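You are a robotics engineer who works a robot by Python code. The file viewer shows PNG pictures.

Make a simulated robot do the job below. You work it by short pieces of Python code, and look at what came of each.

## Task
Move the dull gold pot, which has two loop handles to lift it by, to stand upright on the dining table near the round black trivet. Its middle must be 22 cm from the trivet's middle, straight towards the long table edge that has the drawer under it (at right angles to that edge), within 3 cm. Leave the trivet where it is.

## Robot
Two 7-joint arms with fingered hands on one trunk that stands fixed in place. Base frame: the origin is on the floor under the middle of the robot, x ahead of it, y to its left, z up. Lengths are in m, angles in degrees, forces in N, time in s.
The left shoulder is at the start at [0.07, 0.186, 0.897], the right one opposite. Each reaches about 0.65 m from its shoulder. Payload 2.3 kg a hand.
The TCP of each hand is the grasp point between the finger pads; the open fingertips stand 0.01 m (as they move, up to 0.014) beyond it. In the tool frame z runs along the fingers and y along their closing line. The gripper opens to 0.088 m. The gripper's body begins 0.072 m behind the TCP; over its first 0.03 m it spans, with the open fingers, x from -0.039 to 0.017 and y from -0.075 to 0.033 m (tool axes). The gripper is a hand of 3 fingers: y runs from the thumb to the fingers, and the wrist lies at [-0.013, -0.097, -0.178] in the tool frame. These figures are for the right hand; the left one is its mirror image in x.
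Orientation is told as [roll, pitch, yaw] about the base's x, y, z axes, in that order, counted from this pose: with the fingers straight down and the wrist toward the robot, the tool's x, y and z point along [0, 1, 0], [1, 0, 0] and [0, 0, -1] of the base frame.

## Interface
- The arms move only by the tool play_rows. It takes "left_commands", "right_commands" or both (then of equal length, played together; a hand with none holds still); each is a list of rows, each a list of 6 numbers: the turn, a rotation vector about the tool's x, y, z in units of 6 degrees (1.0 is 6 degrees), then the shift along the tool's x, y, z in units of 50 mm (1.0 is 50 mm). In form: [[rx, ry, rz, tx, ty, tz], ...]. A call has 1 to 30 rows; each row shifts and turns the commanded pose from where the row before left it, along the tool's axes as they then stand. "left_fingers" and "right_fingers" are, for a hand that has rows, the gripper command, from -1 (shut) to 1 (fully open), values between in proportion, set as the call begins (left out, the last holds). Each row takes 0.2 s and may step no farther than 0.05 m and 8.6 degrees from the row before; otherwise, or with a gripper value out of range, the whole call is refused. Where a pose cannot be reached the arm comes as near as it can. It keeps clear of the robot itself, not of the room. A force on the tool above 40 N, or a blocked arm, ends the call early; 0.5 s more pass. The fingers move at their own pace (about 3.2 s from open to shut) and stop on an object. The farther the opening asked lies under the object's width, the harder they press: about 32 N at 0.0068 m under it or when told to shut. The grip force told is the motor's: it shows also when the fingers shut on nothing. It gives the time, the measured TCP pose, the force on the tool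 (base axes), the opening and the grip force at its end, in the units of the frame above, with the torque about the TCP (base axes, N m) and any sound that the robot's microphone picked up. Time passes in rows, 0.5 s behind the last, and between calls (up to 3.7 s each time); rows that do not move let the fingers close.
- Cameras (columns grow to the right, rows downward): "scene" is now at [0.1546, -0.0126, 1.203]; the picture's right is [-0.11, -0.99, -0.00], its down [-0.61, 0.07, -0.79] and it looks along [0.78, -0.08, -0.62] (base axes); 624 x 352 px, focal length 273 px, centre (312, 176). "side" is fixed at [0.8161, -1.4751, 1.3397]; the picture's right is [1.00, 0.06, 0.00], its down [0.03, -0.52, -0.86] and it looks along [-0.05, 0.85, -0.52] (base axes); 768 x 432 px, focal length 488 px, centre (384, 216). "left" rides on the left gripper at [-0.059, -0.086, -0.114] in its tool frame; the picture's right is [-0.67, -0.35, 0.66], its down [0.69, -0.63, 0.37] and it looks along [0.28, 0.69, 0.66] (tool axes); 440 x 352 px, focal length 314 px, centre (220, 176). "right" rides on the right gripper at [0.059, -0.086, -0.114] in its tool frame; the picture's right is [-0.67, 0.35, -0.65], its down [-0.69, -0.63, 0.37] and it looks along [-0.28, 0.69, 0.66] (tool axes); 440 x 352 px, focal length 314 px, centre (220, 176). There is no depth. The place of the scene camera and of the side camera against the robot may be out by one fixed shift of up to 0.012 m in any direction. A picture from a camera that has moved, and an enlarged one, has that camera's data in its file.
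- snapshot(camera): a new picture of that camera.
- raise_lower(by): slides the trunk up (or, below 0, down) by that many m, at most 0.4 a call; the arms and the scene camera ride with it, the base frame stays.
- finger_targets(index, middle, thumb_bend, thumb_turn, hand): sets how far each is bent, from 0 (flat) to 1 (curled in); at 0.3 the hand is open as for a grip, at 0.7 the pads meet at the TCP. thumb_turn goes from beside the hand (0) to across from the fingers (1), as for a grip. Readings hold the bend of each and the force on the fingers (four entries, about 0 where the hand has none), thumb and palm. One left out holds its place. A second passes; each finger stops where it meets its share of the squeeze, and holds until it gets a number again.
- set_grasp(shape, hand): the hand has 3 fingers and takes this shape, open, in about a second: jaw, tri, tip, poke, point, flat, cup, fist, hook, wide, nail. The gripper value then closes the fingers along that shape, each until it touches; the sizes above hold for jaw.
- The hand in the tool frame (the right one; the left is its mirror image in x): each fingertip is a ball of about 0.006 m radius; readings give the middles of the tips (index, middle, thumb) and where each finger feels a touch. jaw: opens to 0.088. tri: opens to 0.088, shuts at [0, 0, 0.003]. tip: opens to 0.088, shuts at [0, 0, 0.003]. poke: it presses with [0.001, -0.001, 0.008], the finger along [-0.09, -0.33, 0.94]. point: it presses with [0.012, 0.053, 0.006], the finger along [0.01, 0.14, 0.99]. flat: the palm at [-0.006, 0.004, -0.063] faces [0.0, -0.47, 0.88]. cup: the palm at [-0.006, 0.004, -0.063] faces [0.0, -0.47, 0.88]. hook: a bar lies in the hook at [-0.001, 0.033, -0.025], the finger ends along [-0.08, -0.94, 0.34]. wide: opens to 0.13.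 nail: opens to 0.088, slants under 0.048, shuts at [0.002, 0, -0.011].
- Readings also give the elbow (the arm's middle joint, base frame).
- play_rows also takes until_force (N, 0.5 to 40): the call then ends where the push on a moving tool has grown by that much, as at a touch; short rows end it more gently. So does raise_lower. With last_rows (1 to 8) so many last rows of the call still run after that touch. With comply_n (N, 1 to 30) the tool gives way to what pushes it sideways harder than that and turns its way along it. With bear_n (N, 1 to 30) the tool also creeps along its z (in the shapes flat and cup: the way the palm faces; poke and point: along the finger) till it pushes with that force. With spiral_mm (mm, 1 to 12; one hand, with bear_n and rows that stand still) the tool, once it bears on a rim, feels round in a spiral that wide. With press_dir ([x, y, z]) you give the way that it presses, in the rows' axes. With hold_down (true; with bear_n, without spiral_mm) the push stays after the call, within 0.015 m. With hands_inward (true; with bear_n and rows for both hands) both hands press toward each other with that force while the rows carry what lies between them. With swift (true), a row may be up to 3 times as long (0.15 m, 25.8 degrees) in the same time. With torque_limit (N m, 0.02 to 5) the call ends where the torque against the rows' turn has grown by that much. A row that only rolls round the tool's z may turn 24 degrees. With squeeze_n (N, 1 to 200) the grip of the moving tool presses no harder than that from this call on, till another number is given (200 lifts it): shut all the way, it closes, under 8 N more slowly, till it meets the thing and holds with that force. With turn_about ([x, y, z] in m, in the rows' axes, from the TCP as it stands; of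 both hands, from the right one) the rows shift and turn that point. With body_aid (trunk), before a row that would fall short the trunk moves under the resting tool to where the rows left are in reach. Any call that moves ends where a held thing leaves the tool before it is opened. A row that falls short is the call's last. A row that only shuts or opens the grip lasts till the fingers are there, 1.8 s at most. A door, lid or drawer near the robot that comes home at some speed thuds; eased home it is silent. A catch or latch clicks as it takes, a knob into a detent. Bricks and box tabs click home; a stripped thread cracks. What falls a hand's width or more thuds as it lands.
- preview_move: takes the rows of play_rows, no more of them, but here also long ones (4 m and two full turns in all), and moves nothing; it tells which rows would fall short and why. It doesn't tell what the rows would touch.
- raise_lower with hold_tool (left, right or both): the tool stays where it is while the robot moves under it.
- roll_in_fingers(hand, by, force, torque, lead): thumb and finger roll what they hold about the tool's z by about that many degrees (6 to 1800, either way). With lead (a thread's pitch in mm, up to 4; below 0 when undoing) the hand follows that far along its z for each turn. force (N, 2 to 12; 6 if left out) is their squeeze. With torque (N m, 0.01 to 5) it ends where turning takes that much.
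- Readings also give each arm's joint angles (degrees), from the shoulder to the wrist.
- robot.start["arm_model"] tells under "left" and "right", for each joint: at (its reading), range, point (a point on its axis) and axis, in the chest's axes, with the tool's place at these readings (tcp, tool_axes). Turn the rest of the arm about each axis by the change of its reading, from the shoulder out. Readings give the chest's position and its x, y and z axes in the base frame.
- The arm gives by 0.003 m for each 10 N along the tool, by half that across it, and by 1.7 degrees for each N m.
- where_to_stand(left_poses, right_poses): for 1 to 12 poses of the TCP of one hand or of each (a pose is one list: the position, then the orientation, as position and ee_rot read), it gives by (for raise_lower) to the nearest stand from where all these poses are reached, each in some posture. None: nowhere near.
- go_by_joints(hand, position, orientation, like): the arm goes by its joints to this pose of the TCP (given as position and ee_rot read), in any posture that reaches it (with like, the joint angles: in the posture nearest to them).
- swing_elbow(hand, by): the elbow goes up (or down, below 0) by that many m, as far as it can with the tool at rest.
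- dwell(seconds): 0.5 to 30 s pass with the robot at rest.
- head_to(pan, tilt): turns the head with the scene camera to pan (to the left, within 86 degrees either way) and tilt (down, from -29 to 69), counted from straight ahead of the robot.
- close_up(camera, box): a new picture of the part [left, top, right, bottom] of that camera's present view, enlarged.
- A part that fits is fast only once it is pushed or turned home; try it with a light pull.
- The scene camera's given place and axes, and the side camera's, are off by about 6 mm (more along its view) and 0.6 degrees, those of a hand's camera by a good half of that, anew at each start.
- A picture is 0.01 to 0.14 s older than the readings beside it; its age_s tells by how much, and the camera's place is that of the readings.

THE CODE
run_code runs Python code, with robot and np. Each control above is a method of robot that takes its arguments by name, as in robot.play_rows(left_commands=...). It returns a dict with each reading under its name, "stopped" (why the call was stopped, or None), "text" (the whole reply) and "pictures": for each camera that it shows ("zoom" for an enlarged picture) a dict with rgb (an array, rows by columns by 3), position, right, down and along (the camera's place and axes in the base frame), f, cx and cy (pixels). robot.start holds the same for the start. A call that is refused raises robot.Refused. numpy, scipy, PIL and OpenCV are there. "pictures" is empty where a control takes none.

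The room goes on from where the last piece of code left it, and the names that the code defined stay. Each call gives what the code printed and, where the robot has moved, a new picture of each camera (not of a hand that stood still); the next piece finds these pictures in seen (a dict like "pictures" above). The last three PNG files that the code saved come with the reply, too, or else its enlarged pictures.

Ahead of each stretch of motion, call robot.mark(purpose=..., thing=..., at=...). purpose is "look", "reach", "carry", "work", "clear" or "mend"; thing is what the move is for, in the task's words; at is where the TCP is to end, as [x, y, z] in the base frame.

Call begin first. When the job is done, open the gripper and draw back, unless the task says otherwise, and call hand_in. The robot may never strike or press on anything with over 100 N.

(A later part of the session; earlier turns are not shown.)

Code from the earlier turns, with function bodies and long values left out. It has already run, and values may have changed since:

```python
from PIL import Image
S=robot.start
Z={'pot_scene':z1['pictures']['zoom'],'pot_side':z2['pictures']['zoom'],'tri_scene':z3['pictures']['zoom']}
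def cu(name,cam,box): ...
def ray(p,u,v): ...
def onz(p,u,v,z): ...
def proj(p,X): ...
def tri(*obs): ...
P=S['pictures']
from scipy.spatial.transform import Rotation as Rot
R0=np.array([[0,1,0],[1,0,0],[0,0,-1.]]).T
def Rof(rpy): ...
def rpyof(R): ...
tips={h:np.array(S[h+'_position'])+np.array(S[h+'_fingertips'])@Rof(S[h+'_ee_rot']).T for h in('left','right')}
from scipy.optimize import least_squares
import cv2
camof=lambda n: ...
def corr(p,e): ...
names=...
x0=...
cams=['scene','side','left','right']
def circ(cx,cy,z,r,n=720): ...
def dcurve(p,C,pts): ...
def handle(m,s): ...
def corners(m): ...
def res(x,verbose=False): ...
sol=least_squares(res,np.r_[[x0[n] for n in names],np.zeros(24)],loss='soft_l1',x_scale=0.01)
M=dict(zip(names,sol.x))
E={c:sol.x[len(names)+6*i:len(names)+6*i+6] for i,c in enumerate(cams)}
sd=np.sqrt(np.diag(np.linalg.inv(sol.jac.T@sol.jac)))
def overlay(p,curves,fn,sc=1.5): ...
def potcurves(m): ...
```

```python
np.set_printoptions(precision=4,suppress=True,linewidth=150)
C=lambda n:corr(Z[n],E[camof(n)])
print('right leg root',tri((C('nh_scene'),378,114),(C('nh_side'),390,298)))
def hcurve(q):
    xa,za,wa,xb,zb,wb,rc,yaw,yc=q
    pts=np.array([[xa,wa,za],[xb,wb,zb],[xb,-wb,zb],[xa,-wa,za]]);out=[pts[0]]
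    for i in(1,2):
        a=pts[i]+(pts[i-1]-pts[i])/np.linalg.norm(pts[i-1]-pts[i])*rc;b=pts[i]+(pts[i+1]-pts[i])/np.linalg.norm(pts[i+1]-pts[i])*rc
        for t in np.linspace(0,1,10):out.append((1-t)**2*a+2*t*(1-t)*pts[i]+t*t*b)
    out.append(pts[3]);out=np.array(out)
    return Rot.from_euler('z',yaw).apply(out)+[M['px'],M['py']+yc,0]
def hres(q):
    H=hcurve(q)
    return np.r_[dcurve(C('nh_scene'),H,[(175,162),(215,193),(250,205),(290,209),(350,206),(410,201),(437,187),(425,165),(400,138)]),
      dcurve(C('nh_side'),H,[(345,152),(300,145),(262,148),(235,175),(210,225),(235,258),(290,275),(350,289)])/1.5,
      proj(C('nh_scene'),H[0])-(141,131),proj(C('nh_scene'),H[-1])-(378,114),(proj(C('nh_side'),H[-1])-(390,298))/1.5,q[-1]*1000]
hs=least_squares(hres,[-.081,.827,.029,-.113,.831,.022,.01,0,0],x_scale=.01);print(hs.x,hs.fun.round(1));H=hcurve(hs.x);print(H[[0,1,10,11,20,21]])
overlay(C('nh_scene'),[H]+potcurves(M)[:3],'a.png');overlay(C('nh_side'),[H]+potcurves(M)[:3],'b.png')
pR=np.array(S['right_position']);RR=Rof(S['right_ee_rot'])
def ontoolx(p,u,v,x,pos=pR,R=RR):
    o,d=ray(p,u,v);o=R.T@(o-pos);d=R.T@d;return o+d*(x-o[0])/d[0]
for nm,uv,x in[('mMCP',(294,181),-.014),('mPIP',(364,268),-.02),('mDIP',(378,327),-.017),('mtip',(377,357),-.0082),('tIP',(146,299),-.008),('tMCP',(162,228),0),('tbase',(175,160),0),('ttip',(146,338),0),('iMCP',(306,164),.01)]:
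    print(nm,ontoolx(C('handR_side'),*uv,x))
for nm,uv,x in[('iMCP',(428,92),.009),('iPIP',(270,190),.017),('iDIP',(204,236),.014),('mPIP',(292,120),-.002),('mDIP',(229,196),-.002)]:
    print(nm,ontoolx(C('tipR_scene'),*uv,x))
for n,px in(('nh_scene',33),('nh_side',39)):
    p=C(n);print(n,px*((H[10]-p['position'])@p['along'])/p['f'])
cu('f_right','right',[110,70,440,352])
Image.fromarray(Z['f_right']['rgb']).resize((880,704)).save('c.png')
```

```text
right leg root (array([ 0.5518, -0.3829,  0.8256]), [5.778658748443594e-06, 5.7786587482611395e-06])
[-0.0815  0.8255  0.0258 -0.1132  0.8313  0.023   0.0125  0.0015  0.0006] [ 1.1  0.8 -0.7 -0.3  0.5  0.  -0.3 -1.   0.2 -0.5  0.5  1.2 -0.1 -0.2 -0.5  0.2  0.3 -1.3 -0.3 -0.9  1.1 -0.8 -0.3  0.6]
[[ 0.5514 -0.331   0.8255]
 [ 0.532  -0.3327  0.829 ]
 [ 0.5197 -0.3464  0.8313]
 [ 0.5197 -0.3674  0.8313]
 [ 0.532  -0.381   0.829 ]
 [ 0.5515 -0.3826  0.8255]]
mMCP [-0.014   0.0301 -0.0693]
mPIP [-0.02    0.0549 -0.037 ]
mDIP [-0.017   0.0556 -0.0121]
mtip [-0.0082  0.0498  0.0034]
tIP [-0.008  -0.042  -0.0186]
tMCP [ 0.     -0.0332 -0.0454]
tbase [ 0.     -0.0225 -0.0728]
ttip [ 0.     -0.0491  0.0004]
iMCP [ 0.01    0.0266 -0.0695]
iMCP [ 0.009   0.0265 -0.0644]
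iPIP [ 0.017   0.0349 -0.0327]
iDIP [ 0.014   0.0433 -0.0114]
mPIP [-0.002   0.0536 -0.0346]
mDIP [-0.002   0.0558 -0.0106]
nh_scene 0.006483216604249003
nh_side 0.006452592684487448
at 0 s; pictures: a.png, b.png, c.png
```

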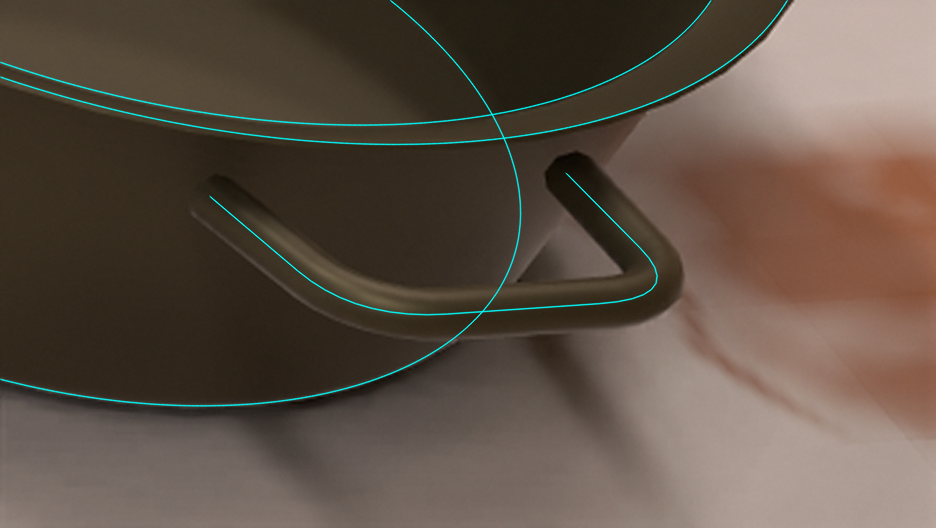

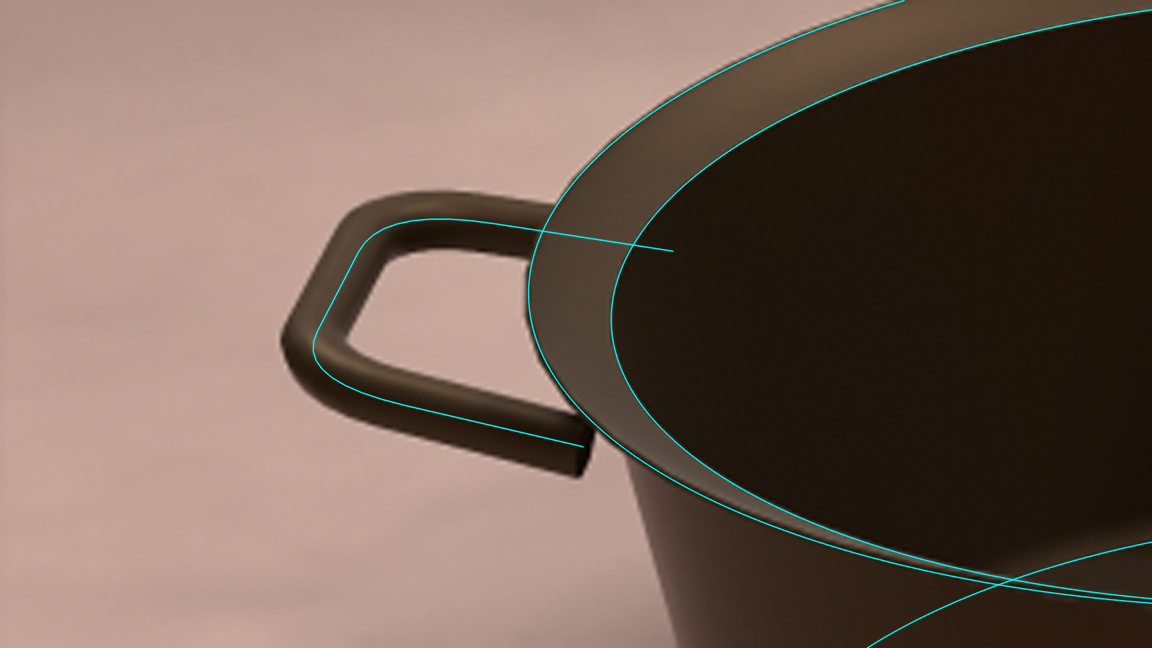

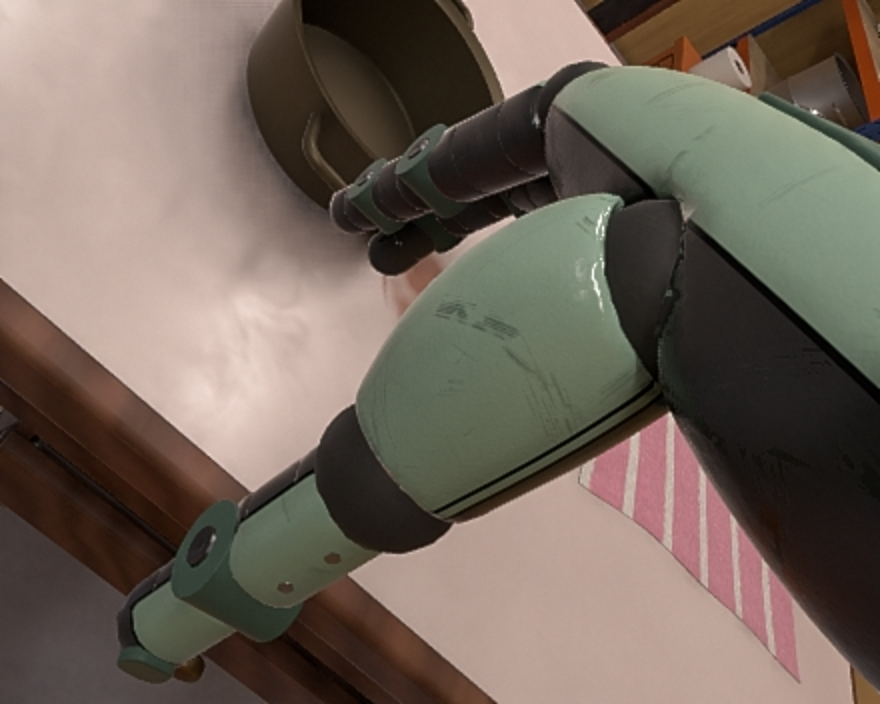

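```python
# wall radius from the silhouette
def sil(n,uv):
    o,d=ray(C(n),*uv);c=np.array([M['px'],M['py']]);t=((c-o[:2])@d[:2])/(d[:2]@d[:2]);X=o+t*d
    return round(np.linalg.norm(X[:2]-c),4),round(X[2],4)
g=Z['pot_side']['rgb'].astype(float).mean(2)
for v in range(245,335,12):
    row=g[v];ul=190+np.argmin(np.diff(row[190:270]))+1;ur=490+np.argmax(np.diff(row[490:570]))+1
    print(v,sil('pot_side',(ul,v)),sil('pot_side',(ur,v)))
DIG={'index':(np.array([[.010,.0266,-.068],[.0085,.036,-.033],[.0065,.0433,-.0114],[.005,.0493,.0025]]),[.0072,.0064,.0058]),
     'middle':(np.array([[-.013,.030,-.069],[-.011,.054,-.036],[-.0095,.0556,-.0115],[-.0085,.0496,.003]]),[.0072,.0064,.0058]),
     'thumb':(np.array([[0,-.0225,-.073],[0,-.0332,-.0454],[0,-.042,-.0186],[0,-.0494,.0009]]),[.011,.0075,.0066])}
def digit(n,a):
    J,r=DIG[n];s=1 if n!='thumb' else -1
    return Rot.from_euler('x',s*a,degrees=True).apply(J-J[0])+J[0],r
def dense(J,n=30):return np.concatenate([np.linspace(J[i],J[i+1],n) for i in range(len(J)-1)])
Hd=dense(H,25);RIM=circ(M['px'],M['py'],M['pz'],M['pr'])
def gap(n,a,pos,R,X,rx):
    J,r=digit(n,a);W=dense(J)@R.T+pos;rr=np.repeat(r,30)
    D=np.linalg.norm(W[:,None]-X,axis=-1)-rr[:,None]-rx;i,j=np.unravel_index(D.argmin(),D.shape)
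    return D[i,j],X[j],W[i]
wallr=lambda z:0.0785+(z-0.80)*0.09
def tipgap(n,a,pos,R):
    J,r=digit(n,a);t=R@J[-1]+pos
    return np.hypot(t[0]-M['px'],t[1]-M['py'])-wallr(t[2])-r[-1],t
def Rg(th,yaw):
    t=np.radians(th);R=np.array([[np.cos(t),0,np.sin(t)],[0,-1,0],[np.sin(t),0,-np.cos(t)]]).T
    return Rot.from_euler('z',yaw,degrees=True).as_matrix()@R
for th in(25,30,35):
  for z in(0.808,0.803,0.798):
    def f(q):
        pos=np.array([q[0],q[1],z]);R=Rg(th,q[2])
        return np.array([gap('index',q[3],pos,R,Hd,.00325)[0],gap('thumb',q[3],pos,R,Hd,.00325)[0],tipgap('index',q[3],pos,R)[0],tipgap('thumb',q[3],pos,R)[0]])*1000
    s=least_squares(f,[.553,-.357,-3,3],x_scale=[.001,.001,1,1],diff_step=1e-4);q=s.x;pos=np.array([q[0],q[1],z]);R=Rg(th,q[2])
    am=next((a for a in np.arange(0,35,.5) if gap('middle',a,pos,R,Hd,.00325)[0]<0),None)
    print(th,z,q,s.fun.round(1),'\n   idx',gap('index',q[3],pos,R,Hd,.00325)[1],'th',gap('thumb',q[3],pos,R,Hd,.00325)[1],'mid',am,None if am is None else gap('middle',am,pos,R,Hd,.00325)[1:],'rimgap',round(gap('index',q[3],pos,R,RIM,0)[0],4),round(gap('thumb',q[3],pos,R,RIM,0)[0],4),'tip',tipgap('index',q[3],pos,R)[1])
```

```text
245 (np.float64(0.0789), np.float64(0.811)) (np.float64(0.0779), np.float64(0.8043))
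257 (np.float64(0.078), np.float64(0.8047)) (np.float64(0.0769), np.float64(0.7981))
269 (np.float64(0.0766), np.float64(0.7984)) (np.float64(0.0754), np.float64(0.7918))
281 (np.float64(0.0757), np.float64(0.7921)) (np.float64(0.0739), np.float64(0.7854))
293 (np.float64(0.0748), np.float64(0.7857)) (np.float64(0.0734), np.float64(0.7791))
305 (np.float64(0.0734), np.float64(0.7793)) (np.float64(0.0719), np.float64(0.7727))
317 (np.float64(0.072), np.float64(0.7728)) (np.float64(0.0689), np.float64(0.7662))
329 (np.float64(0.0696), np.float64(0.7662)) (np.float64(0.0645), np.float64(0.7597))
25 0.808 [ 0.555  -0.3565 -3.242   5.7488] [-0. -0. -0. -0.] 
   idx [ 0.5515 -0.3826  0.8255] th [ 0.5482 -0.3313  0.8261] mid 26.5 (array([ 0.5353, -0.3812,  0.8285]), array([ 0.5339, -0.3895,  0.8239])) rimgap -0.0052 -0.0004 tip [ 0.559  -0.3989  0.8061]
25 0.803 [ 0.5567 -0.3567 -3.0829  4.2918] [-0. -0. -0. -0.] 
   idx [ 0.5515 -0.3826  0.8255] th [ 0.5474 -0.3314  0.8263] mid 26.5 (array([ 0.5308, -0.3808,  0.8293]), array([ 0.5295, -0.3908,  0.8306])) rimgap -0.0057 -0.0009 tip [ 0.5606 -0.4009  0.8015]
25 0.798 [ 0.5596 -0.3568 -2.8982  1.756 ] [0. 0. 0. 0.] 
   idx [ 0.5515 -0.3826  0.8255] th [ 0.5409 -0.3319  0.8274] mid 24.5 (array([ 0.5302, -0.3807,  0.8294]), array([ 0.5292, -0.3907,  0.8319])) rimgap -0.0062 -0.0037 tip [ 0.5631 -0.4042  0.7972]
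30 0.808 [ 0.5548 -0.3566 -3.1537  5.71  ] [0. 0. 0. 0.] 
   idx [ 0.5499 -0.3825  0.8258] th [ 0.5457 -0.3315  0.8266] mid 27.5 (array([ 0.5295, -0.3806,  0.8295]), array([ 0.5275, -0.3908,  0.8296])) rimgap -0.0027 0.0025 tip [ 0.559  -0.399   0.8067]
30 0.803 [ 0.5566 -0.3567 -3.0014  4.1679] [ 0.  0. -0. -0.] 
   idx [ 0.549  -0.3824  0.826 ] th [ 0.5433 -0.3317  0.827 ] mid 26.5 (array([ 0.5284, -0.3803,  0.8297]), array([ 0.5257, -0.3903,  0.8306])) rimgap -0.0026 0.002 tip [ 0.5606 -0.4011  0.8021]
30 0.798 [ 0.5615 -0.3562 -3.3471 -0.1161] [0. 0. 0. 0.] 
   idx [ 0.5499 -0.3825  0.8258] th [ 0.5401 -0.332   0.8276] mid 21.5 (array([ 0.5287, -0.3804,  0.8296]), array([ 0.5263, -0.3902,  0.8318])) rimgap -0.0042 -0.0014 tip [ 0.5642 -0.4059  0.7984]
35 0.808 [ 0.5546 -0.3566 -3.051   5.6254] [0. 0. 0. 0.] 
   idx [ 0.5474 -0.3823  0.8263] th [ 0.5425 -0.3318  0.8271] mid 28.5 (array([ 0.5272, -0.3799,  0.8299]), array([ 0.524 , -0.3896,  0.8295])) rimgap -0.0 0.0053 tip [ 0.559  -0.3992  0.8073]
35 0.803 [ 0.5573 -0.3564 -3.1869  3.3273] [-0. -0. -0. -0.] 
   idx [ 0.5466 -0.3822  0.8264] th [ 0.532  -0.3327  0.829 ] mid 26.5 (array([ 0.5272, -0.3799,  0.8299]), array([ 0.5231, -0.3894,  0.829 ])) rimgap -0.0001 0.0046 tip [ 0.561  -0.4018  0.8028]
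35 0.798 [ 0.5634 -0.3558 -3.6489 -1.7643] [-0. -0. -0. -0.] 
   idx [ 0.549  -0.3824  0.826 ] th [ 0.5393 -0.3321  0.8277] mid 19.0 (array([ 0.5272, -0.3799,  0.8299]), array([ 0.5233, -0.3895,  0.8311])) rimgap -0.0021 0.001 tip [ 0.5652 -0.4075  0.7994]
at 0 s; pictures: none, as the robot has not moved
```

```python
wallr=lambda z:0.0772+(z-0.80)*0.19
for th,z in((38,.806),(42,.806),(42,.810),(45,.808),(41,.807)):
    def f(q):
        pos=np.array([q[0],q[1],z]);R=Rg(th,q[2])
        return np.array([gap('index',q[3],pos,R,Hd,.00325)[0],gap('thumb',q[3],pos,R,Hd,.00325)[0],tipgap('index',q[3],pos,R)[0],tipgap('thumb',q[3],pos,R)[0]])*1000
    s=least_squares(f,[.553,-.357,-3,3],x_scale=[.001,.001,1,1],diff_step=1e-4);q=s.x;pos=np.array([q[0],q[1],z]);R=Rg(th,q[2])
    print(th,z,q,'\n   idx',gap('index',q[3],pos,R,Hd,.00325)[1],'th',gap('thumb',q[3],pos,R,Hd,.00325)[1],'rimgap',round(gap('index',q[3],pos,R,RIM,0)[0],4),'tip',tipgap('index',q[3],pos,R)[1],'\n   mid wall gap',[round(float(tipgap('middle',a,pos,R)[0])*1000,1) for a in range(0,33,4)],'handle',[round(float(gap('middle',a,pos,R,Hd,.00325)[0])*1000,1) for a in range(0,33,4)])
pG=pos.copy();RG=R.copy()
def rows_from(p0,Rs,poses):
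    rows=[];p=np.array(p0);R=Rs
    for pn,Rn in poses:
        rv=Rot.from_matrix(R.T@Rn).as_rotvec(degrees=True)/6
        rows.append([*map(float,rv),*map(float,R.T@(pn-p)/0.05)]);p,R=pn,Rn
    return rows
def slerp(Ra,Rb,t):return Ra@Rot.from_rotvec(Rot.from_matrix(Ra.T@Rb).as_rotvec()*t).as_matrix()
sm=lambda t:t*t*(3-2*t)
def bez(Ps,t):
    Ps=[np.array(p) for p in Ps]
    while len(Ps)>1:Ps=[(1-t)*a+t*b for a,b in zip(Ps[:-1],Ps[1:])]
    return Ps[0]
pPre=pG-0.055*RG[:,2]
n=20
poses=[(bez([pR,pR+[0.07,-0.01,0],pPre-0.06*RG[:,2],pPre],sm(k/n)),slerp(RR,RG,sm(k/n))) for k in range(1,n+1)]
rows1=rows_from(pR,RR,poses)
print(pG,rpyof(RG),pPre,np.linalg.norm(np.array(rows1)[:,:3],axis=1).max()*6)
goal=np.array([M['tx']-0.22,M['ty']]);dxy=np.r_[goal-[M['px'],M['py']],0];print(goal,dxy)
print(robot.preview_move(right_commands=rows1))
print(robot.preview_move(right_commands=rows_from(pR,RR,poses+[(pG,RG),(pG+[0,0,.03],RG),(pG+dxy+[0,0,.03],RG),(pG+dxy,RG),(pPre+dxy,RG)]))['text'])
```

```text
38 0.806 [ 0.5564 -0.3567 -3.0596  4.819 ] 
   idx [ 0.5466 -0.3822  0.8264] th [ 0.5401 -0.332   0.8276] rimgap 0.0007 tip [ 0.5606 -0.4003  0.8058] 
   mid wall gap [14.4, 11.2, 8.4, 5.8, 3.7, 2.0, 0.7, -0.0, -0.3] handle [13.2, 11.6, 9.9, 8.2, 6.3, 4.3, 2.3, 0.2, -1.8]
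42 0.806 [ 0.5576 -0.356  -3.4889  3.4745] 
   idx [ 0.5442 -0.382   0.8269] th [ 0.5294 -0.3331  0.8295] rimgap 0.0022 tip [ 0.5611 -0.4013  0.8066] 
   mid wall gap [12.9, 9.7, 6.8, 4.2, 2.0, 0.3, -1.0, -1.7, -1.9] handle [12.0, 10.6, 9.0, 7.3, 5.5, 3.7, 1.9, 0.0, -1.7]
42 0.81 [ 0.5544 -0.3566 -3.1032  5.9658] 
   idx [ 0.545  -0.3821  0.8267] th [ 0.5393 -0.3321  0.8277] rimgap 0.003 tip [ 0.5588 -0.3988  0.81  ] 
   mid wall gap [15.0, 11.8, 8.9, 6.4, 4.3, 2.6, 1.4, 0.7, 0.5] handle [15.6, 13.8, 11.9, 9.9, 7.9, 5.7, 3.5, 1.2, -1.0]
45 0.808 [ 0.5562 -0.3562 -3.3341  4.3308] 
   idx [ 0.5426 -0.3819  0.8271] th [ 0.5278 -0.3336  0.8298] rimgap 0.0041 tip [ 0.56   -0.4004  0.8087] 
   mid wall gap [13.4, 10.1, 7.2, 4.6, 2.4, 0.7, -0.5, -1.1, -1.3] handle [13.7, 12.2, 10.6, 8.8, 7.0, 5.1, 3.2, 1.3, -0.5]
41 0.807 [ 0.556  -0.3566 -3.0869  4.8811] 
   idx [ 0.545  -0.3821  0.8267] th [ 0.5291 -0.3332  0.8296] rimgap 0.0023 tip [ 0.5602 -0.4001  0.8071] 
   mid wall gap [14.2, 11.0, 8.1, 5.6, 3.4, 1.7, 0.5, -0.2, -0.4] handle [13.7, 12.1, 10.4, 8.7, 6.8, 4.9, 2.9, 0.9, -1.1]
[ 0.556  -0.3566  0.807 ] [ 41.       0.     -93.0869] [ 0.52   -0.3547  0.8485] 7.456316429860621
[ 0.6581 -0.253 ] [0.0252 0.1043 0.    ]
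{'stopped': None, 'text': "right hand would fall short: row 12, 14, 15, 16, 17, 18, 19 (row 12: the arm would meet the robot's body; short by 0.009 m and 4.0 degrees; another posture of the arm reaches the last pose; with body_aid the robot looks for a place from which the rows are in reach)\nright fingertips at the last pose, as now bent (base frame): [[0.521, -0.402, 0.852], [0.511, -0.402, 0.842], [0.522, -0.303, 0.849]]", 'right hand would fall short': "row 12, 14, 15, 16, 17, 18, 19 (row 12: the arm would meet the robot's body; short by 0.009 m and 4.0 degrees; another posture of the arm reaches the last pose; with body_aid the robot looks for a place from which the rows are in reach)", 'right fingertips at the last pose, as now bent (base frame)': [[0.521, -0.402, 0.852], [0.511, -0.402, 0.842], [0.522, -0.303, 0.849]], 'pictures': {}}
right hand would fall short: row 12, 13, 14, 15, 16, 17, 18, 19, 20, 21, 22, 23, 24, 25 (row 12: the arm would meet the robot's body; short by 0.009 m and 4.0 degrees; another posture of the arm reaches the last pose; with body_aid the robot looks for a place from which the rows are in reach)
right fingertips at the last pose, as now bent (base frame): [[0.546, -0.298, 0.851], [0.536, -0.298, 0.841], [0.547, -0.199, 0.849]]
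at 0 s; pictures: scene, side
```

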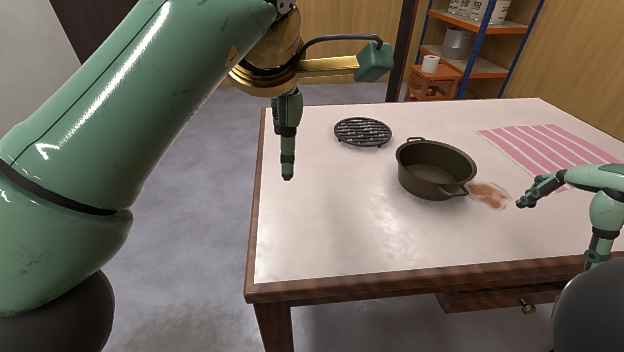

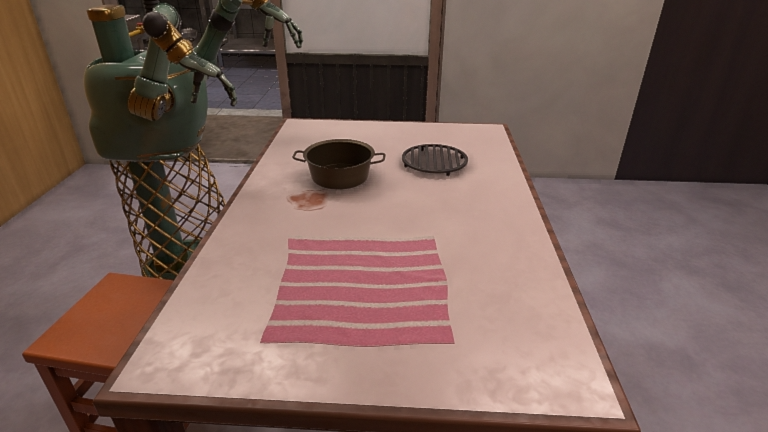

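```python
AM=S['arm_model']['right'];cp=np.array(S['chest position']);cA=np.array(S['chest axes']).T
lo,hi=np.array(AM['range']).T
def fk(q,dz=0):
    R=np.eye(3);t=np.zeros(3);pts=[]
    for i in range(7):
        a=np.array(AM['axis'][i]);p=np.array(AM['point'][i]);pts.append(R@p+t)
        Ri=Rot.from_rotvec(a/np.linalg.norm(a)*np.radians(q[i]-AM['at'][i])).as_matrix()
        t=R@(p-Ri@p)+t;R=R@Ri
    return cA@(R@AM['tcp']+t)+cp+[0,0,dz],cA@R@np.array(AM['tool_axes']).T,np.array(pts)@cA.T+cp+[0,0,dz]
def ik(p,R,q0,dz=0,w=0.02):
    def f(q):
        a,B,_=fk(q,dz);return np.r_[(a+[.003,0,-.002]-p)*1000,Rot.from_matrix(B.T@R).as_rotvec(degrees=True)*3,(q-q0)*w]
    s=least_squares(f,np.clip(q0,lo+1.1,hi-1.1),bounds=(lo+1,hi-1),max_nfev=60);return s.x,np.linalg.norm(s.fun[:6])
q=np.array(AM['at']);print(fk(q)[0])
for k,(p,R) in enumerate(poses+[(pG,RG),(pG+dxy,RG)]):
    q,e=ik(p,R,q);pts=fk(q)[2];print(k,q.round(0),round(e,1),pts[3].round(3),pts[5].round(3))
rng=np.random.default_rng(0)
for i in range(16):
    q,e=ik(pPre,RG,rng.uniform(lo,hi),w=0.003)
    if e<1:print(q.round(0),fk(q)[2][3].round(3))
```

```text
[ 0.3181 -0.3241  0.9551]
0 [ 160.  -17.  -74.   99. -120.   81.  106.] 0.0 [ 0.152 -0.141  1.106] [ 0.224 -0.339  1.133]
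1 [ 159.  -17.  -74.   99. -119.   80.  107.] 0.0 [ 0.154 -0.14   1.105] [ 0.226 -0.339  1.131]
2 [ 158.  -17.  -74.   99. -117.   79.  110.] 0.0 [ 0.157 -0.139  1.104] [ 0.229 -0.338  1.129]
3 [ 157.  -18.  -74.  100. -115.   77.  113.] 0.0 [ 0.162 -0.137  1.101] [ 0.233 -0.336  1.125]
4 [ 156.  -18.  -74.  101. -112.   74.  117.] 0.0 [ 0.167 -0.135  1.098] [ 0.239 -0.334  1.119]
5 [ 154.  -19.  -74.  102. -109.   71.  122.] 0.0 [ 0.174 -0.132  1.094] [ 0.247 -0.33   1.111]
6 [ 151.  -20.  -74.  103. -106.   67.  127.] 0.0 [ 0.181 -0.128  1.089] [ 0.256 -0.326  1.102]
7 [ 149.  -21.  -73.  104. -102.   63.  133.] 0.0 [ 0.19  -0.123  1.082] [ 0.267 -0.32   1.091]
8 [ 148.  -22.  -69.  104. -100.   56.  139.] 0.0 [ 0.192 -0.12   1.079] [ 0.28  -0.314  1.079]
9 [ 148.  -22.  -64.  105. -100.   48.  147.] 0.0 [ 0.193 -0.12   1.078] [ 0.293 -0.307  1.065]
10 [147. -22. -60. 105. -99.  41. 155.] 0.0 [ 0.197 -0.119  1.075] [ 0.307 -0.299  1.051]
11 [ 146.  -22.  -56.  104. -100.   34.  164.] 0.0 [ 0.203 -0.118  1.071] [ 0.322 -0.291  1.038]
12 [143. -22. -54. 103. -98.  28. 171.] 2.6 [ 0.21  -0.118  1.065] [ 0.334 -0.285  1.022]
13 [142. -22. -51. 104. -91.  23. 171.] 9.6 [ 0.216 -0.117  1.059] [ 0.341 -0.28   1.003]
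14 [146. -16. -38. 104. -90.   8. 171.] 14.3 [ 0.208 -0.138  1.073] [ 0.349 -0.272  0.987]
15 [153.   3. -15.  96. -68. -23. 139.] 0.0 [ 0.194 -0.206  1.089] [ 0.374 -0.263  0.993]
16 [150.   2. -15.  94. -66. -25. 143.] 0.0 [ 0.203 -0.201  1.083] [ 0.384 -0.258  0.986]
17 [148.   1. -15.  92. -64. -26. 145.] 0.0 [ 0.21  -0.198  1.078] [ 0.39  -0.254  0.981]
18 [146.   1. -15.  91. -63. -27. 147.] 0.0 [ 0.214 -0.196  1.075] [ 0.395 -0.252  0.977]
19 [146.   1. -15.  90. -63. -28. 148.] 0.0 [ 0.216 -0.195  1.073] [ 0.396 -0.251  0.976]
20 [132.   2. -15.  78. -63. -28. 150.] 0.0 [ 0.252 -0.2    1.035] [ 0.432 -0.253  0.935]
21 [128.  -9.  -5.  67. -54. -43. 150.] 0.0 [ 0.261 -0.151  1.017] [ 0.457 -0.149  0.935]
[ 68.  41. 146.  90.  11. 110. -70.] [ 0.245 -0.326  0.848]
[123.  51.  61.  90.  57.  86. -36.] [ 0.209 -0.351  0.975]
[ 82.  50. 123.  90.  28. 105. -56.] [ 0.231 -0.349  0.885]
[ 132.  -22.  -47.   90. -146.   19. -107.] [ 0.242 -0.116  1.031]
[ 133.  -21.  -45.   90. -151.   18. -103.] [ 0.24  -0.119  1.035]
[140. -13. -32.  90. 163.  17. -65.] [ 0.23  -0.146  1.056]
[126.  50.  57.  90.  59.  84. -35.] [ 0.208 -0.349  0.981]
[145.  31.  19.  90.  80.  60. -25.] [ 0.202 -0.299  1.047]
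[ 101.   54.   94.   90. -137.  -97.  135.] [ 0.219 -0.358  0.927]
[142.  -9. -27.  90. -36. -19. 129.] [ 0.225 -0.161  1.064]
[139.  40.  33.  90.  71.  71. -28.] [ 0.202 -0.324  1.023]
[ 93.  53. 105.  90.  38. 100. -49.] [ 0.223 -0.356  0.911]
at 0 s; pictures: none, as the robot has not moved
```

```python
q0=np.array(AM['at'])
pPre=pG-0.065*RG[:,2]
for like in([146,1,-15,90,-63,-28,148],[148,15,0,90,-85,-42,155],[145,31,19,90,-100,-60,155],[135,44,42,90,-113,-76,150]):
    q1,e=ik(pPre,RG,np.array(like,float),w=.01)
    print('end',q1.round(0),e)
    for t in np.linspace(0,1,9):
        p,R,pts=fk(q0+(q1-q0)*t);print('   ',p.round(3),rpyof(R).round(0),'tip',(p+R@[0,.05,.008]).round(3),'el',pts[3].round(2))
    q=q1
    for p in(pG,pG+dxy/2+[0,0,.03],pG+dxy,pPre+dxy):
        q,e=ik(p,RG,q);print('  ->',q.round(0),round(e,1))
```

```text
end [148.   1. -15.  92. -63. -28. 147.] 0.0001378938114981739
    [ 0.318 -0.324  0.955] [-0. -0. -0.] tip [ 0.368 -0.324  0.947] el [ 0.15 -0.14  1.11]
    [ 0.371 -0.338  0.949] [-0. -7. -6.] tip [ 0.421 -0.343  0.948] el [ 0.16 -0.15  1.1 ]
    [ 0.419 -0.346  0.945] [  3. -14. -15.] tip [ 0.468 -0.358  0.95 ] el [ 0.17 -0.15  1.1 ]
    [ 0.46  -0.352  0.942] [ 10. -20. -25.] tip [ 0.505 -0.372  0.951] el [ 0.18 -0.16  1.1 ]
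    [ 0.491 -0.356  0.936] [ 19. -23. -38.] tip [ 0.531 -0.385  0.948] el [ 0.18 -0.17  1.1 ]
    [ 0.512 -0.36   0.926] [ 28. -21. -53.] tip [ 0.545 -0.397  0.937] el [ 0.19 -0.18  1.09]
    [ 0.523 -0.363  0.909] [ 36. -16. -67.] tip [ 0.547 -0.407  0.917] el [ 0.2  -0.18  1.09]
    [ 0.522 -0.362  0.886] [ 41.  -9. -80.] tip [ 0.536 -0.411  0.888] el [ 0.2  -0.19  1.08]
    [ 0.51  -0.354  0.858] [ 41.  -0. -93.] tip [ 0.513 -0.405  0.852] el [ 0.21 -0.2   1.08]
  -> [133.   2. -14.  78. -63. -28. 150.] 0.0
  -> [135.  -2.  -7.  72. -57. -39. 144.] 0.0
  -> [128.  -9.  -4.  67. -55. -43. 150.] 0.0
  -> [144. -10.  -2.  84. -54. -43. 150.] 0.0
end [150.  15.  -0.  92. -84. -43. 155.] 0.0001275201865924416
    [ 0.318 -0.324  0.955] [-0. -0. -0.] tip [ 0.368 -0.324  0.947] el [ 0.15 -0.14  1.11]
    [ 0.369 -0.342  0.938] [ 0. -5. -7.] tip [ 0.419 -0.349  0.935] el [ 0.16 -0.15  1.11]
    [ 0.416 -0.353  0.924] [  4. -11. -16.] tip [ 0.465 -0.367  0.925] el [ 0.17 -0.17  1.1 ]
    [ 0.457 -0.359  0.912] [  9. -16. -26.] tip [ 0.503 -0.38   0.917] el [ 0.17 -0.18  1.1 ]
    [ 0.489 -0.362  0.901] [ 18. -18. -39.] tip [ 0.53  -0.391  0.91 ] el [ 0.18 -0.2   1.1 ]
    [ 0.511 -0.362  0.892] [ 26. -17. -52.] tip [ 0.545 -0.4    0.9  ] el [ 0.19 -0.21  1.09]
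    [ 0.522 -0.362  0.882] [ 34. -14. -66.] tip [ 0.546 -0.406  0.887] el [ 0.19 -0.22  1.09]
    [ 0.522 -0.36   0.87 ] [ 39.  -7. -80.] tip [ 0.536 -0.409  0.87 ] el [ 0.2  -0.23  1.08]
    [ 0.51  -0.354  0.858] [ 41.  -0. -93.] tip [ 0.513 -0.405  0.852] el [ 0.2  -0.25  1.08]
  -> [134.  14.   2.  78. -84. -41. 156.] 0.0
  -> [134.   9.   9.  72. -76. -50. 151.] 0.0
  -> [127.   1.  11.  67. -74. -53. 156.] 0.0
  -> [143.   2.  12.  84. -73. -55. 157.] 0.0
end [147.  32.  19.  92. -99. -61. 154.] 0.00015524312656065256
    [ 0.318 -0.324  0.955] [-0. -0. -0.] tip [ 0.368 -0.324  0.947] el [ 0.15 -0.14  1.11]
    [ 0.37  -0.346  0.924] [ 0. -3. -7.] tip [ 0.42  -0.352  0.919] el [ 0.16 -0.16  1.11]
    [ 0.418 -0.357  0.896] [  3.  -7. -15.] tip [ 0.467 -0.37   0.894] el [ 0.17 -0.18  1.1 ]
    [ 0.461 -0.359  0.873] [  8. -12. -24.] tip [ 0.508 -0.379  0.876] el [ 0.18 -0.2   1.1 ]
    [ 0.495 -0.356  0.859] [ 15. -15. -36.] tip [ 0.537 -0.384  0.864] el [ 0.19 -0.22  1.09]
    [ 0.518 -0.352  0.852] [ 24. -15. -49.] tip [ 0.553 -0.388  0.858] el [ 0.19 -0.24  1.08]
    [ 0.529 -0.35   0.85 ] [ 32. -12. -64.] tip [ 0.554 -0.393  0.854] el [ 0.19 -0.26  1.07]
    [ 0.526 -0.351  0.853] [ 38.  -7. -79.] tip [ 0.541 -0.399  0.853] el [ 0.2  -0.28  1.06]
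    [ 0.51  -0.354  0.858] [ 41.  -0. -93.] tip [ 0.513 -0.405  0.852] el [ 0.19 -0.3   1.05]
  -> [ 131.   27.   21.   78. -100.  -55.  156.] 0.0
  -> [131.  20.  26.  72. -93. -62. 152.] 0.0
  -> [124.  11.  29.  67. -92. -64. 158.] 0.0
  -> [138.  15.  29.  84. -90. -69. 160.] 0.0
end [ 137.   45.   42.   92. -113.  -77.  149.] 0.00019346198021319593
    [ 0.318 -0.324  0.955] [-0. -0. -0.] tip [ 0.368 -0.324  0.947] el [ 0.15 -0.14  1.11]
    [ 0.373 -0.346  0.905] [-0. -0. -5.] tip [ 0.423 -0.35   0.897] el [ 0.17 -0.17  1.1 ]
    [ 0.424 -0.349  0.859] [  2.  -3. -11.] tip [ 0.473 -0.359  0.854] el [ 0.18 -0.2   1.1 ]
    [ 0.469 -0.34   0.825] [  5.  -7. -19.] tip [ 0.517 -0.355  0.824] el [ 0.19 -0.22  1.09]
    [ 0.505 -0.325  0.807] [ 12. -11. -29.] tip [ 0.55  -0.348  0.809] el [ 0.2  -0.25  1.07]
    [ 0.53  -0.314  0.806] [ 20. -13. -42.] tip [ 0.569 -0.346  0.81 ] el [ 0.21 -0.27  1.06]
    [ 0.541 -0.314  0.818] [ 29. -12. -58.] tip [ 0.571 -0.355  0.822] el [ 0.21 -0.3   1.04]
    [ 0.535 -0.328  0.837] [ 37.  -7. -75.] tip [ 0.553 -0.376  0.837] el [ 0.21 -0.32  1.03]
    [ 0.51  -0.354  0.858] [ 41.   0. -93.] tip [ 0.513 -0.405  0.852] el [ 0.2  -0.34  1.01]
  -> [ 123.   39.   42.   78. -115.  -68.  151.] 0.0
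  -> [ 123.   29.   46.   72. -109.  -74.  150.] 0.0
  -> [ 117.   19.   48.   67. -108.  -76.  156.] 0.0
  -> [ 129.   25.   49.   84. -105.  -84.  158.] 0.0
at 0 s; pictures: none, as the robot has not moved
```

```python
q1,e=ik(pPre,RG,np.array([149,7,-9,92,-74,-34,152.]),w=.01)
robot.mark(purpose='reach',thing='near loop handle of the dull gold pot',at=[float(v) for v in pG])
r=robot.go_by_joints(hand='right',position=[float(v) for v in pPre],orientation=[float(v) for v in rpyof(RG)],like=[float(v) for v in q1])
print(r['text'])
```

```text
t: 3.1
left_position: [0.4265, -0.014, 1.0248]
left_ee_rot: [0.0, 0.1, 0.1]
left_ft_force: [-0.6, -0.1, -0.3]
left_torque: [0.03, 0.07, 0.03]
left_width: 0.0875
left_grip_force: 0.1
left_shape: jaw
left_bend: [0.3, 0.3, 0.3, 0.97]
left_finger forces: [0.0, 0.0, 0.0, 0.0, 0.0, 0.0]
left_fingertips: [[-0.005, 0.049, 0.0025], [0.0095, 0.0503, 0.0034], [-0.0001, -0.0498, 0.0008]]
left_joint angles: [142.8, -12.4, 80.0, 26.7, 108.7, 97.8, -141.0]
left_elbow: [0.2052, 0.1184, 1.0691]
right_position: [0.5134, -0.3548, 0.8564]
right_ee_rot: [41.1, -0.1, -93.0]
right_ft_force: [-0.2, -0.2, 1.0]
right_torque: [-0.01, 0.01, 0.01]
right_width: 0.088
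right_grip_force: 0.0
right_shape: jaw
right_bend: [0.3, 0.3, 0.3, 0.97]
right_finger forces: [0.1, 0.0, 0.1, 0.0, 0.0, 0.0]
right_fingertips: [[0.0049, 0.0493, 0.0025], [-0.0082, 0.0494, 0.0029], [0.0001, -0.0494, 0.0009]]
right_joint angles: [149.6, 3.2, -12.2, 93.6, -70.0, -30.5, 151.8]
right_elbow: [0.2054, -0.2028, 1.0832]
trunk travel left (down, up): [-0.455, 0.385]
chest position: [0.005, -0.0018, 0.898]
chest axes: [[1.0, 0.0, -0.0048], [0.0, 1.0, 0.0017], [0.0048, -0.0017, 1.0]]
head pan, tilt: [-6.0, 37.9]
at 3 s; pictures: scene, right, side
```

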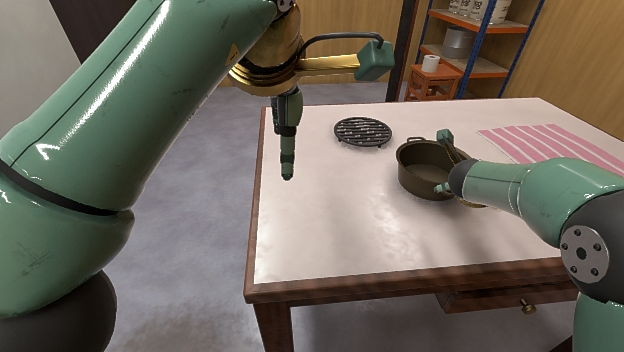

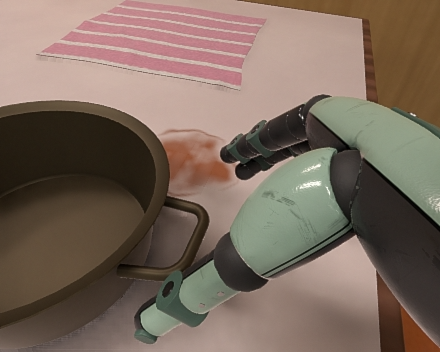

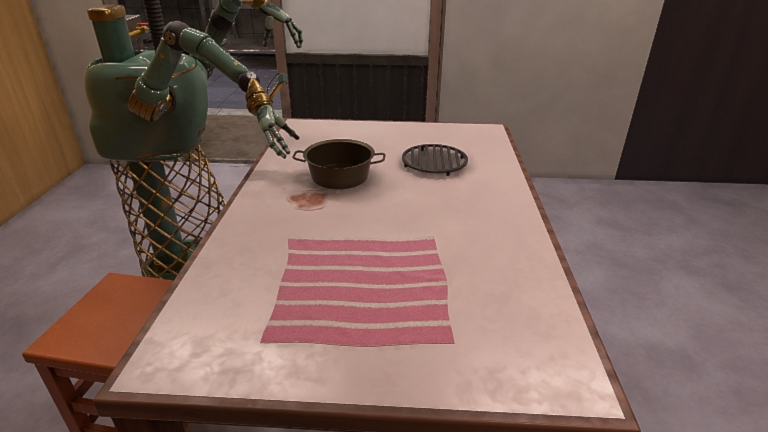

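```python
def pose(r):return np.array(r['right_position']),Rof(r['right_ee_rot'])
def Eh(R):return np.r_[R@RR.T@E['right'][:3],R@RR.T@E['right'][3:]]
p,R=pose(r)
def handcurves(p,R):return [DIG[n][0]@R.T+p for n in DIG]
overlay(corr(seen['right'],Eh(R)),[H]+potcurves(M)[:3]+handcurves(p,R),'a.png',2.5)
cu('g_side','side',[255,115,383,187])
overlay(C('g_side'),[H]+potcurves(M)[:3]+handcurves(p,R),'b.png')
print(robot.preview_move(right_commands=rows_from(p,R,[(pG,RG),(pG+[0,0,.03],RG),(pG+dxy+[0,0,.03],RG),(pG+dxy,RG),(pPre+dxy,RG)]))['text'])
```

```text
every row is in reach
right fingertips at the last pose, as now bent (base frame): [[0.541, -0.299, 0.858], [0.531, -0.299, 0.848], [0.542, -0.2, 0.855]]
at 3 s; pictures: scene, side, a.png, b.png
```

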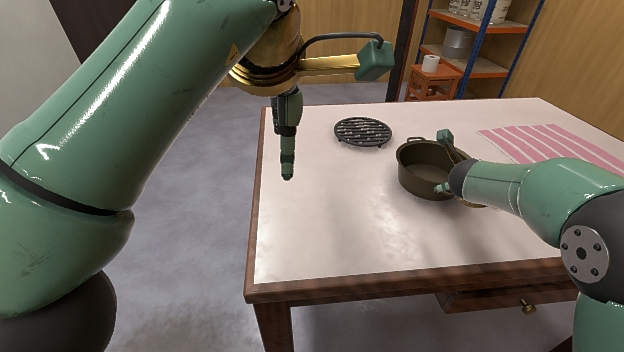

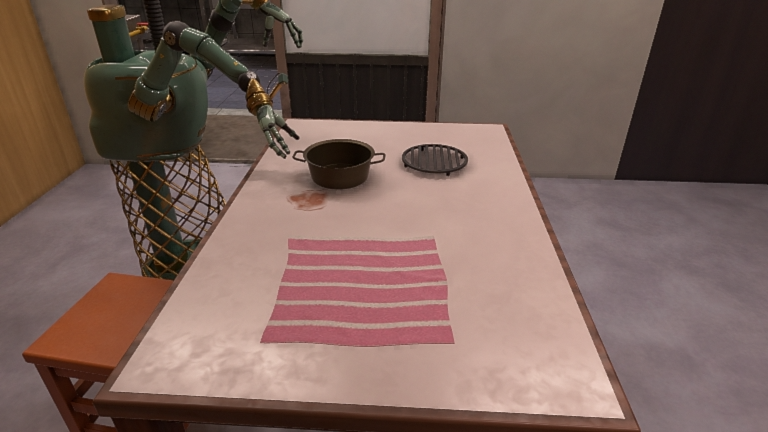

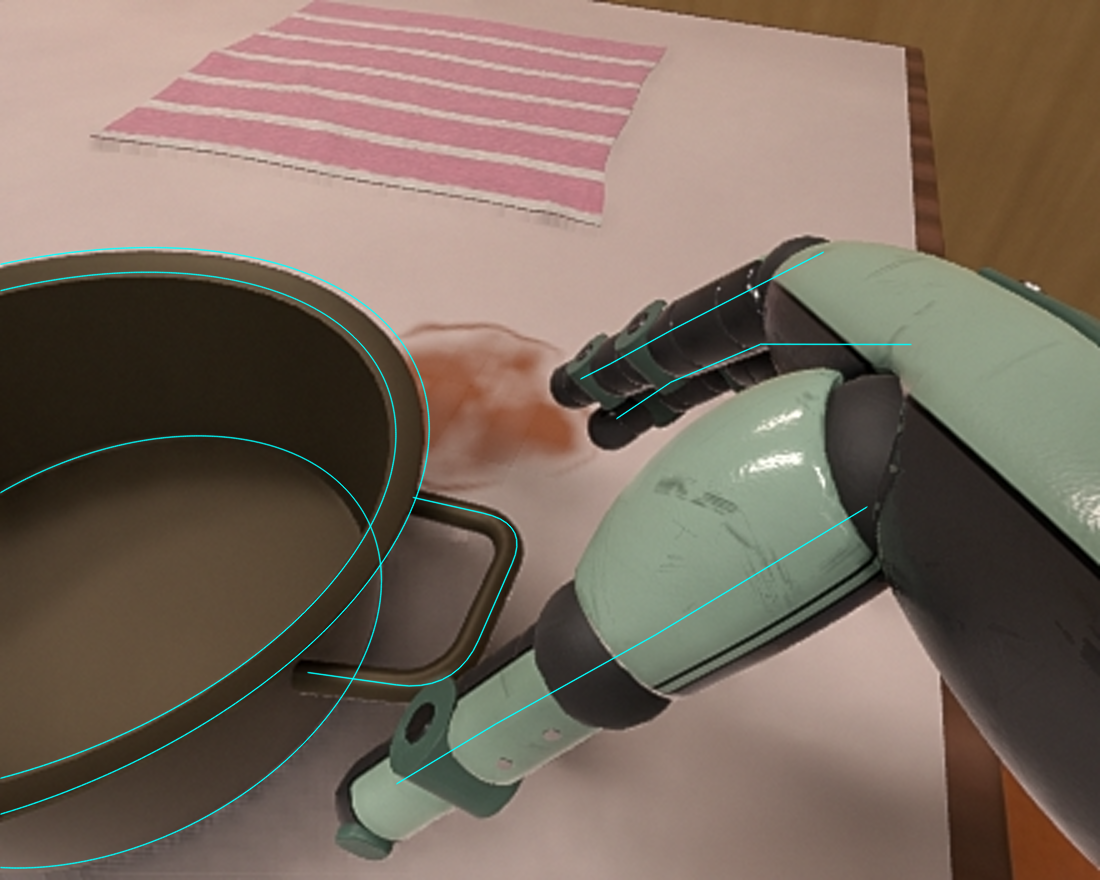

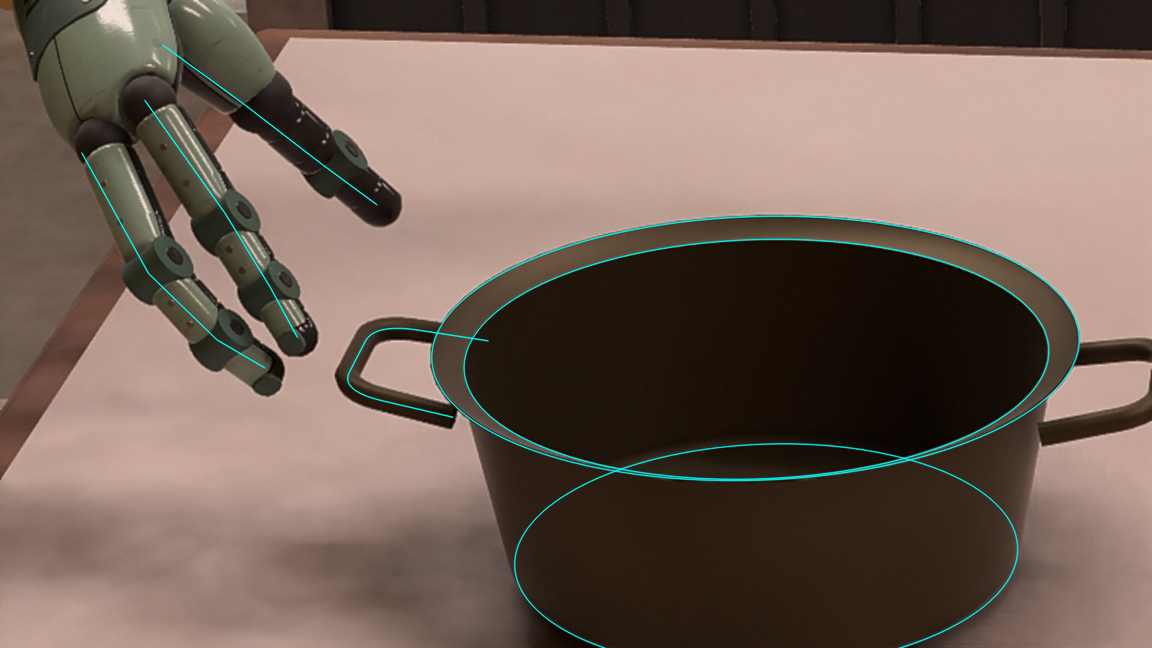

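```python
def show(r):
    print('stopped:',r['stopped'])
    print('\n'.join(l for l in r['text'].split('\n') if not l.startswith(('left_','chest','head','trunk'))))
robot.mark(purpose='reach',thing='near loop handle of the dull gold pot',at=[float(v) for v in pG])
n=10
r=robot.play_rows(right_commands=rows_from(pPre,RG,[(pPre+(pG-pPre)*k/n,RG) for k in range(1,n+1)]),until_force=4)
show(r)
p,R=pose(r)
cu('g_side','side',[262,120,390,192]);cu('g_right','right',[90,70,340,350])
```

```text
stopped: None
t: 6.2
right_position: [0.5564, -0.357, 0.8071]
right_ee_rot: [41.0, -0.1, -93.2]
right_ft_force: [0.3, 0.6, -0.1]
right_torque: [-0.01, -0.02, -0.03]
right_width: 0.088
right_grip_force: 0.0
right_shape: jaw
right_bend: [0.3, 0.3, 0.3, 0.97]
right_finger forces: [0.1, 0.1, 0.1, 0.1, 0.1, 0.1]
right_fingertips: [[0.0049, 0.0493, 0.0025], [-0.0082, 0.0494, 0.0029], [0.0001, -0.0494, 0.0009]]
right_joint angles: [133.6, 3.7, -11.9, 79.3, -68.7, -29.5, 153.6]
right_elbow: [0.2524, -0.207, 1.0391]
right joints allow a turn about the tool's z of: [50.0, -10.0]
at 6 s; pictures: scene, right, side, 037_zoom.png, 038_zoom.png
```

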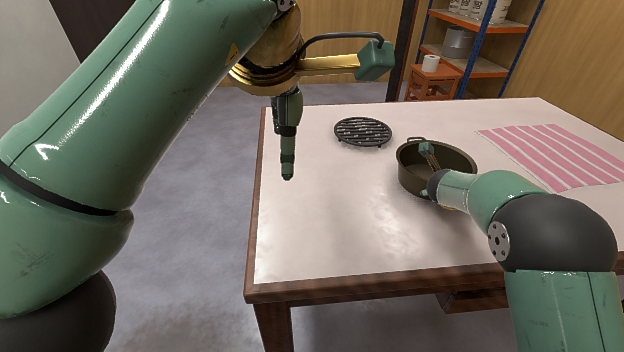

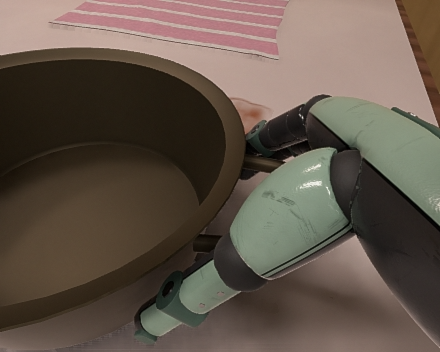

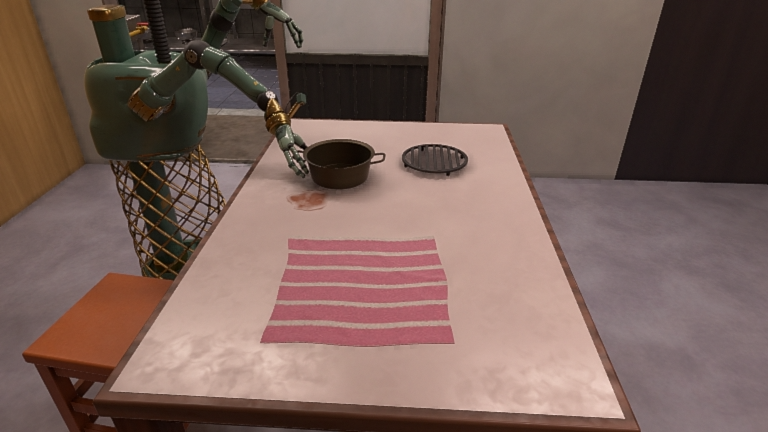

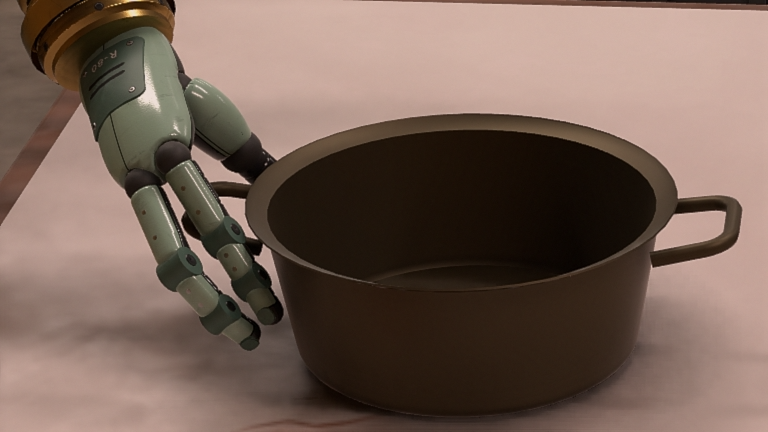

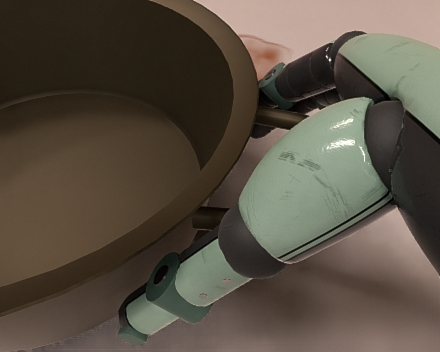

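```python
robot.mark(purpose='reach',thing='near loop handle of the dull gold pot',at=[float(v) for v in pG])
r=robot.play_rows(right_commands=[[0]*6]*6,right_fingers=-1)
show(r)
p,R=pose(r)
cu('g_side','side',[262,120,390,192]);cu('g_right','right',[90,70,340,350])
overlay(C('g_side'),[H]+potcurves(M)[:3],'a.png');Image.fromarray(Z['g_right']['rgb']).resize((880,704)).save('b.png')
```

```text
stopped: stopped in row 5 (right hand): the held thing left the tool; the commanded pose is now the measured one
t: 10.3
right_position: [0.5565, -0.3568, 0.8067]
right_ee_rot: [41.0, -0.2, -93.1]
right_ft_force: [-0.1, 0.2, 0.2]
right_mean force: [-0.24, -0.05, -0.06]
right_torque: [-0.03, -0.03, 0.01]
right_width: 0.0062
right_grip_force: 32.1
right_shape: jaw
right_bend: [0.7, 0.76, 0.68, 1.0]
right_finger forces: [0.0, 0.0, 0.0, 0.1, 0.1, 0.0]
right_fingertips: [[0.0003, 0.0096, -0.0002], [-0.0082, -0.0106, -0.0028], [0.0011, 0.005, -0.0049]]
right_joint angles: [133.5, 3.7, -12.0, 79.3, -68.7, -29.4, 153.7]
right_elbow: [0.2506, -0.2041, 1.0399]
right joints allow a turn about the tool's z of: [50.0, -10.0]
stopped in row 5 (right hand): the held thing left the tool; the commanded pose is now the measured one
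at 10 s; pictures: scene, right, side, a.png, b.png
```

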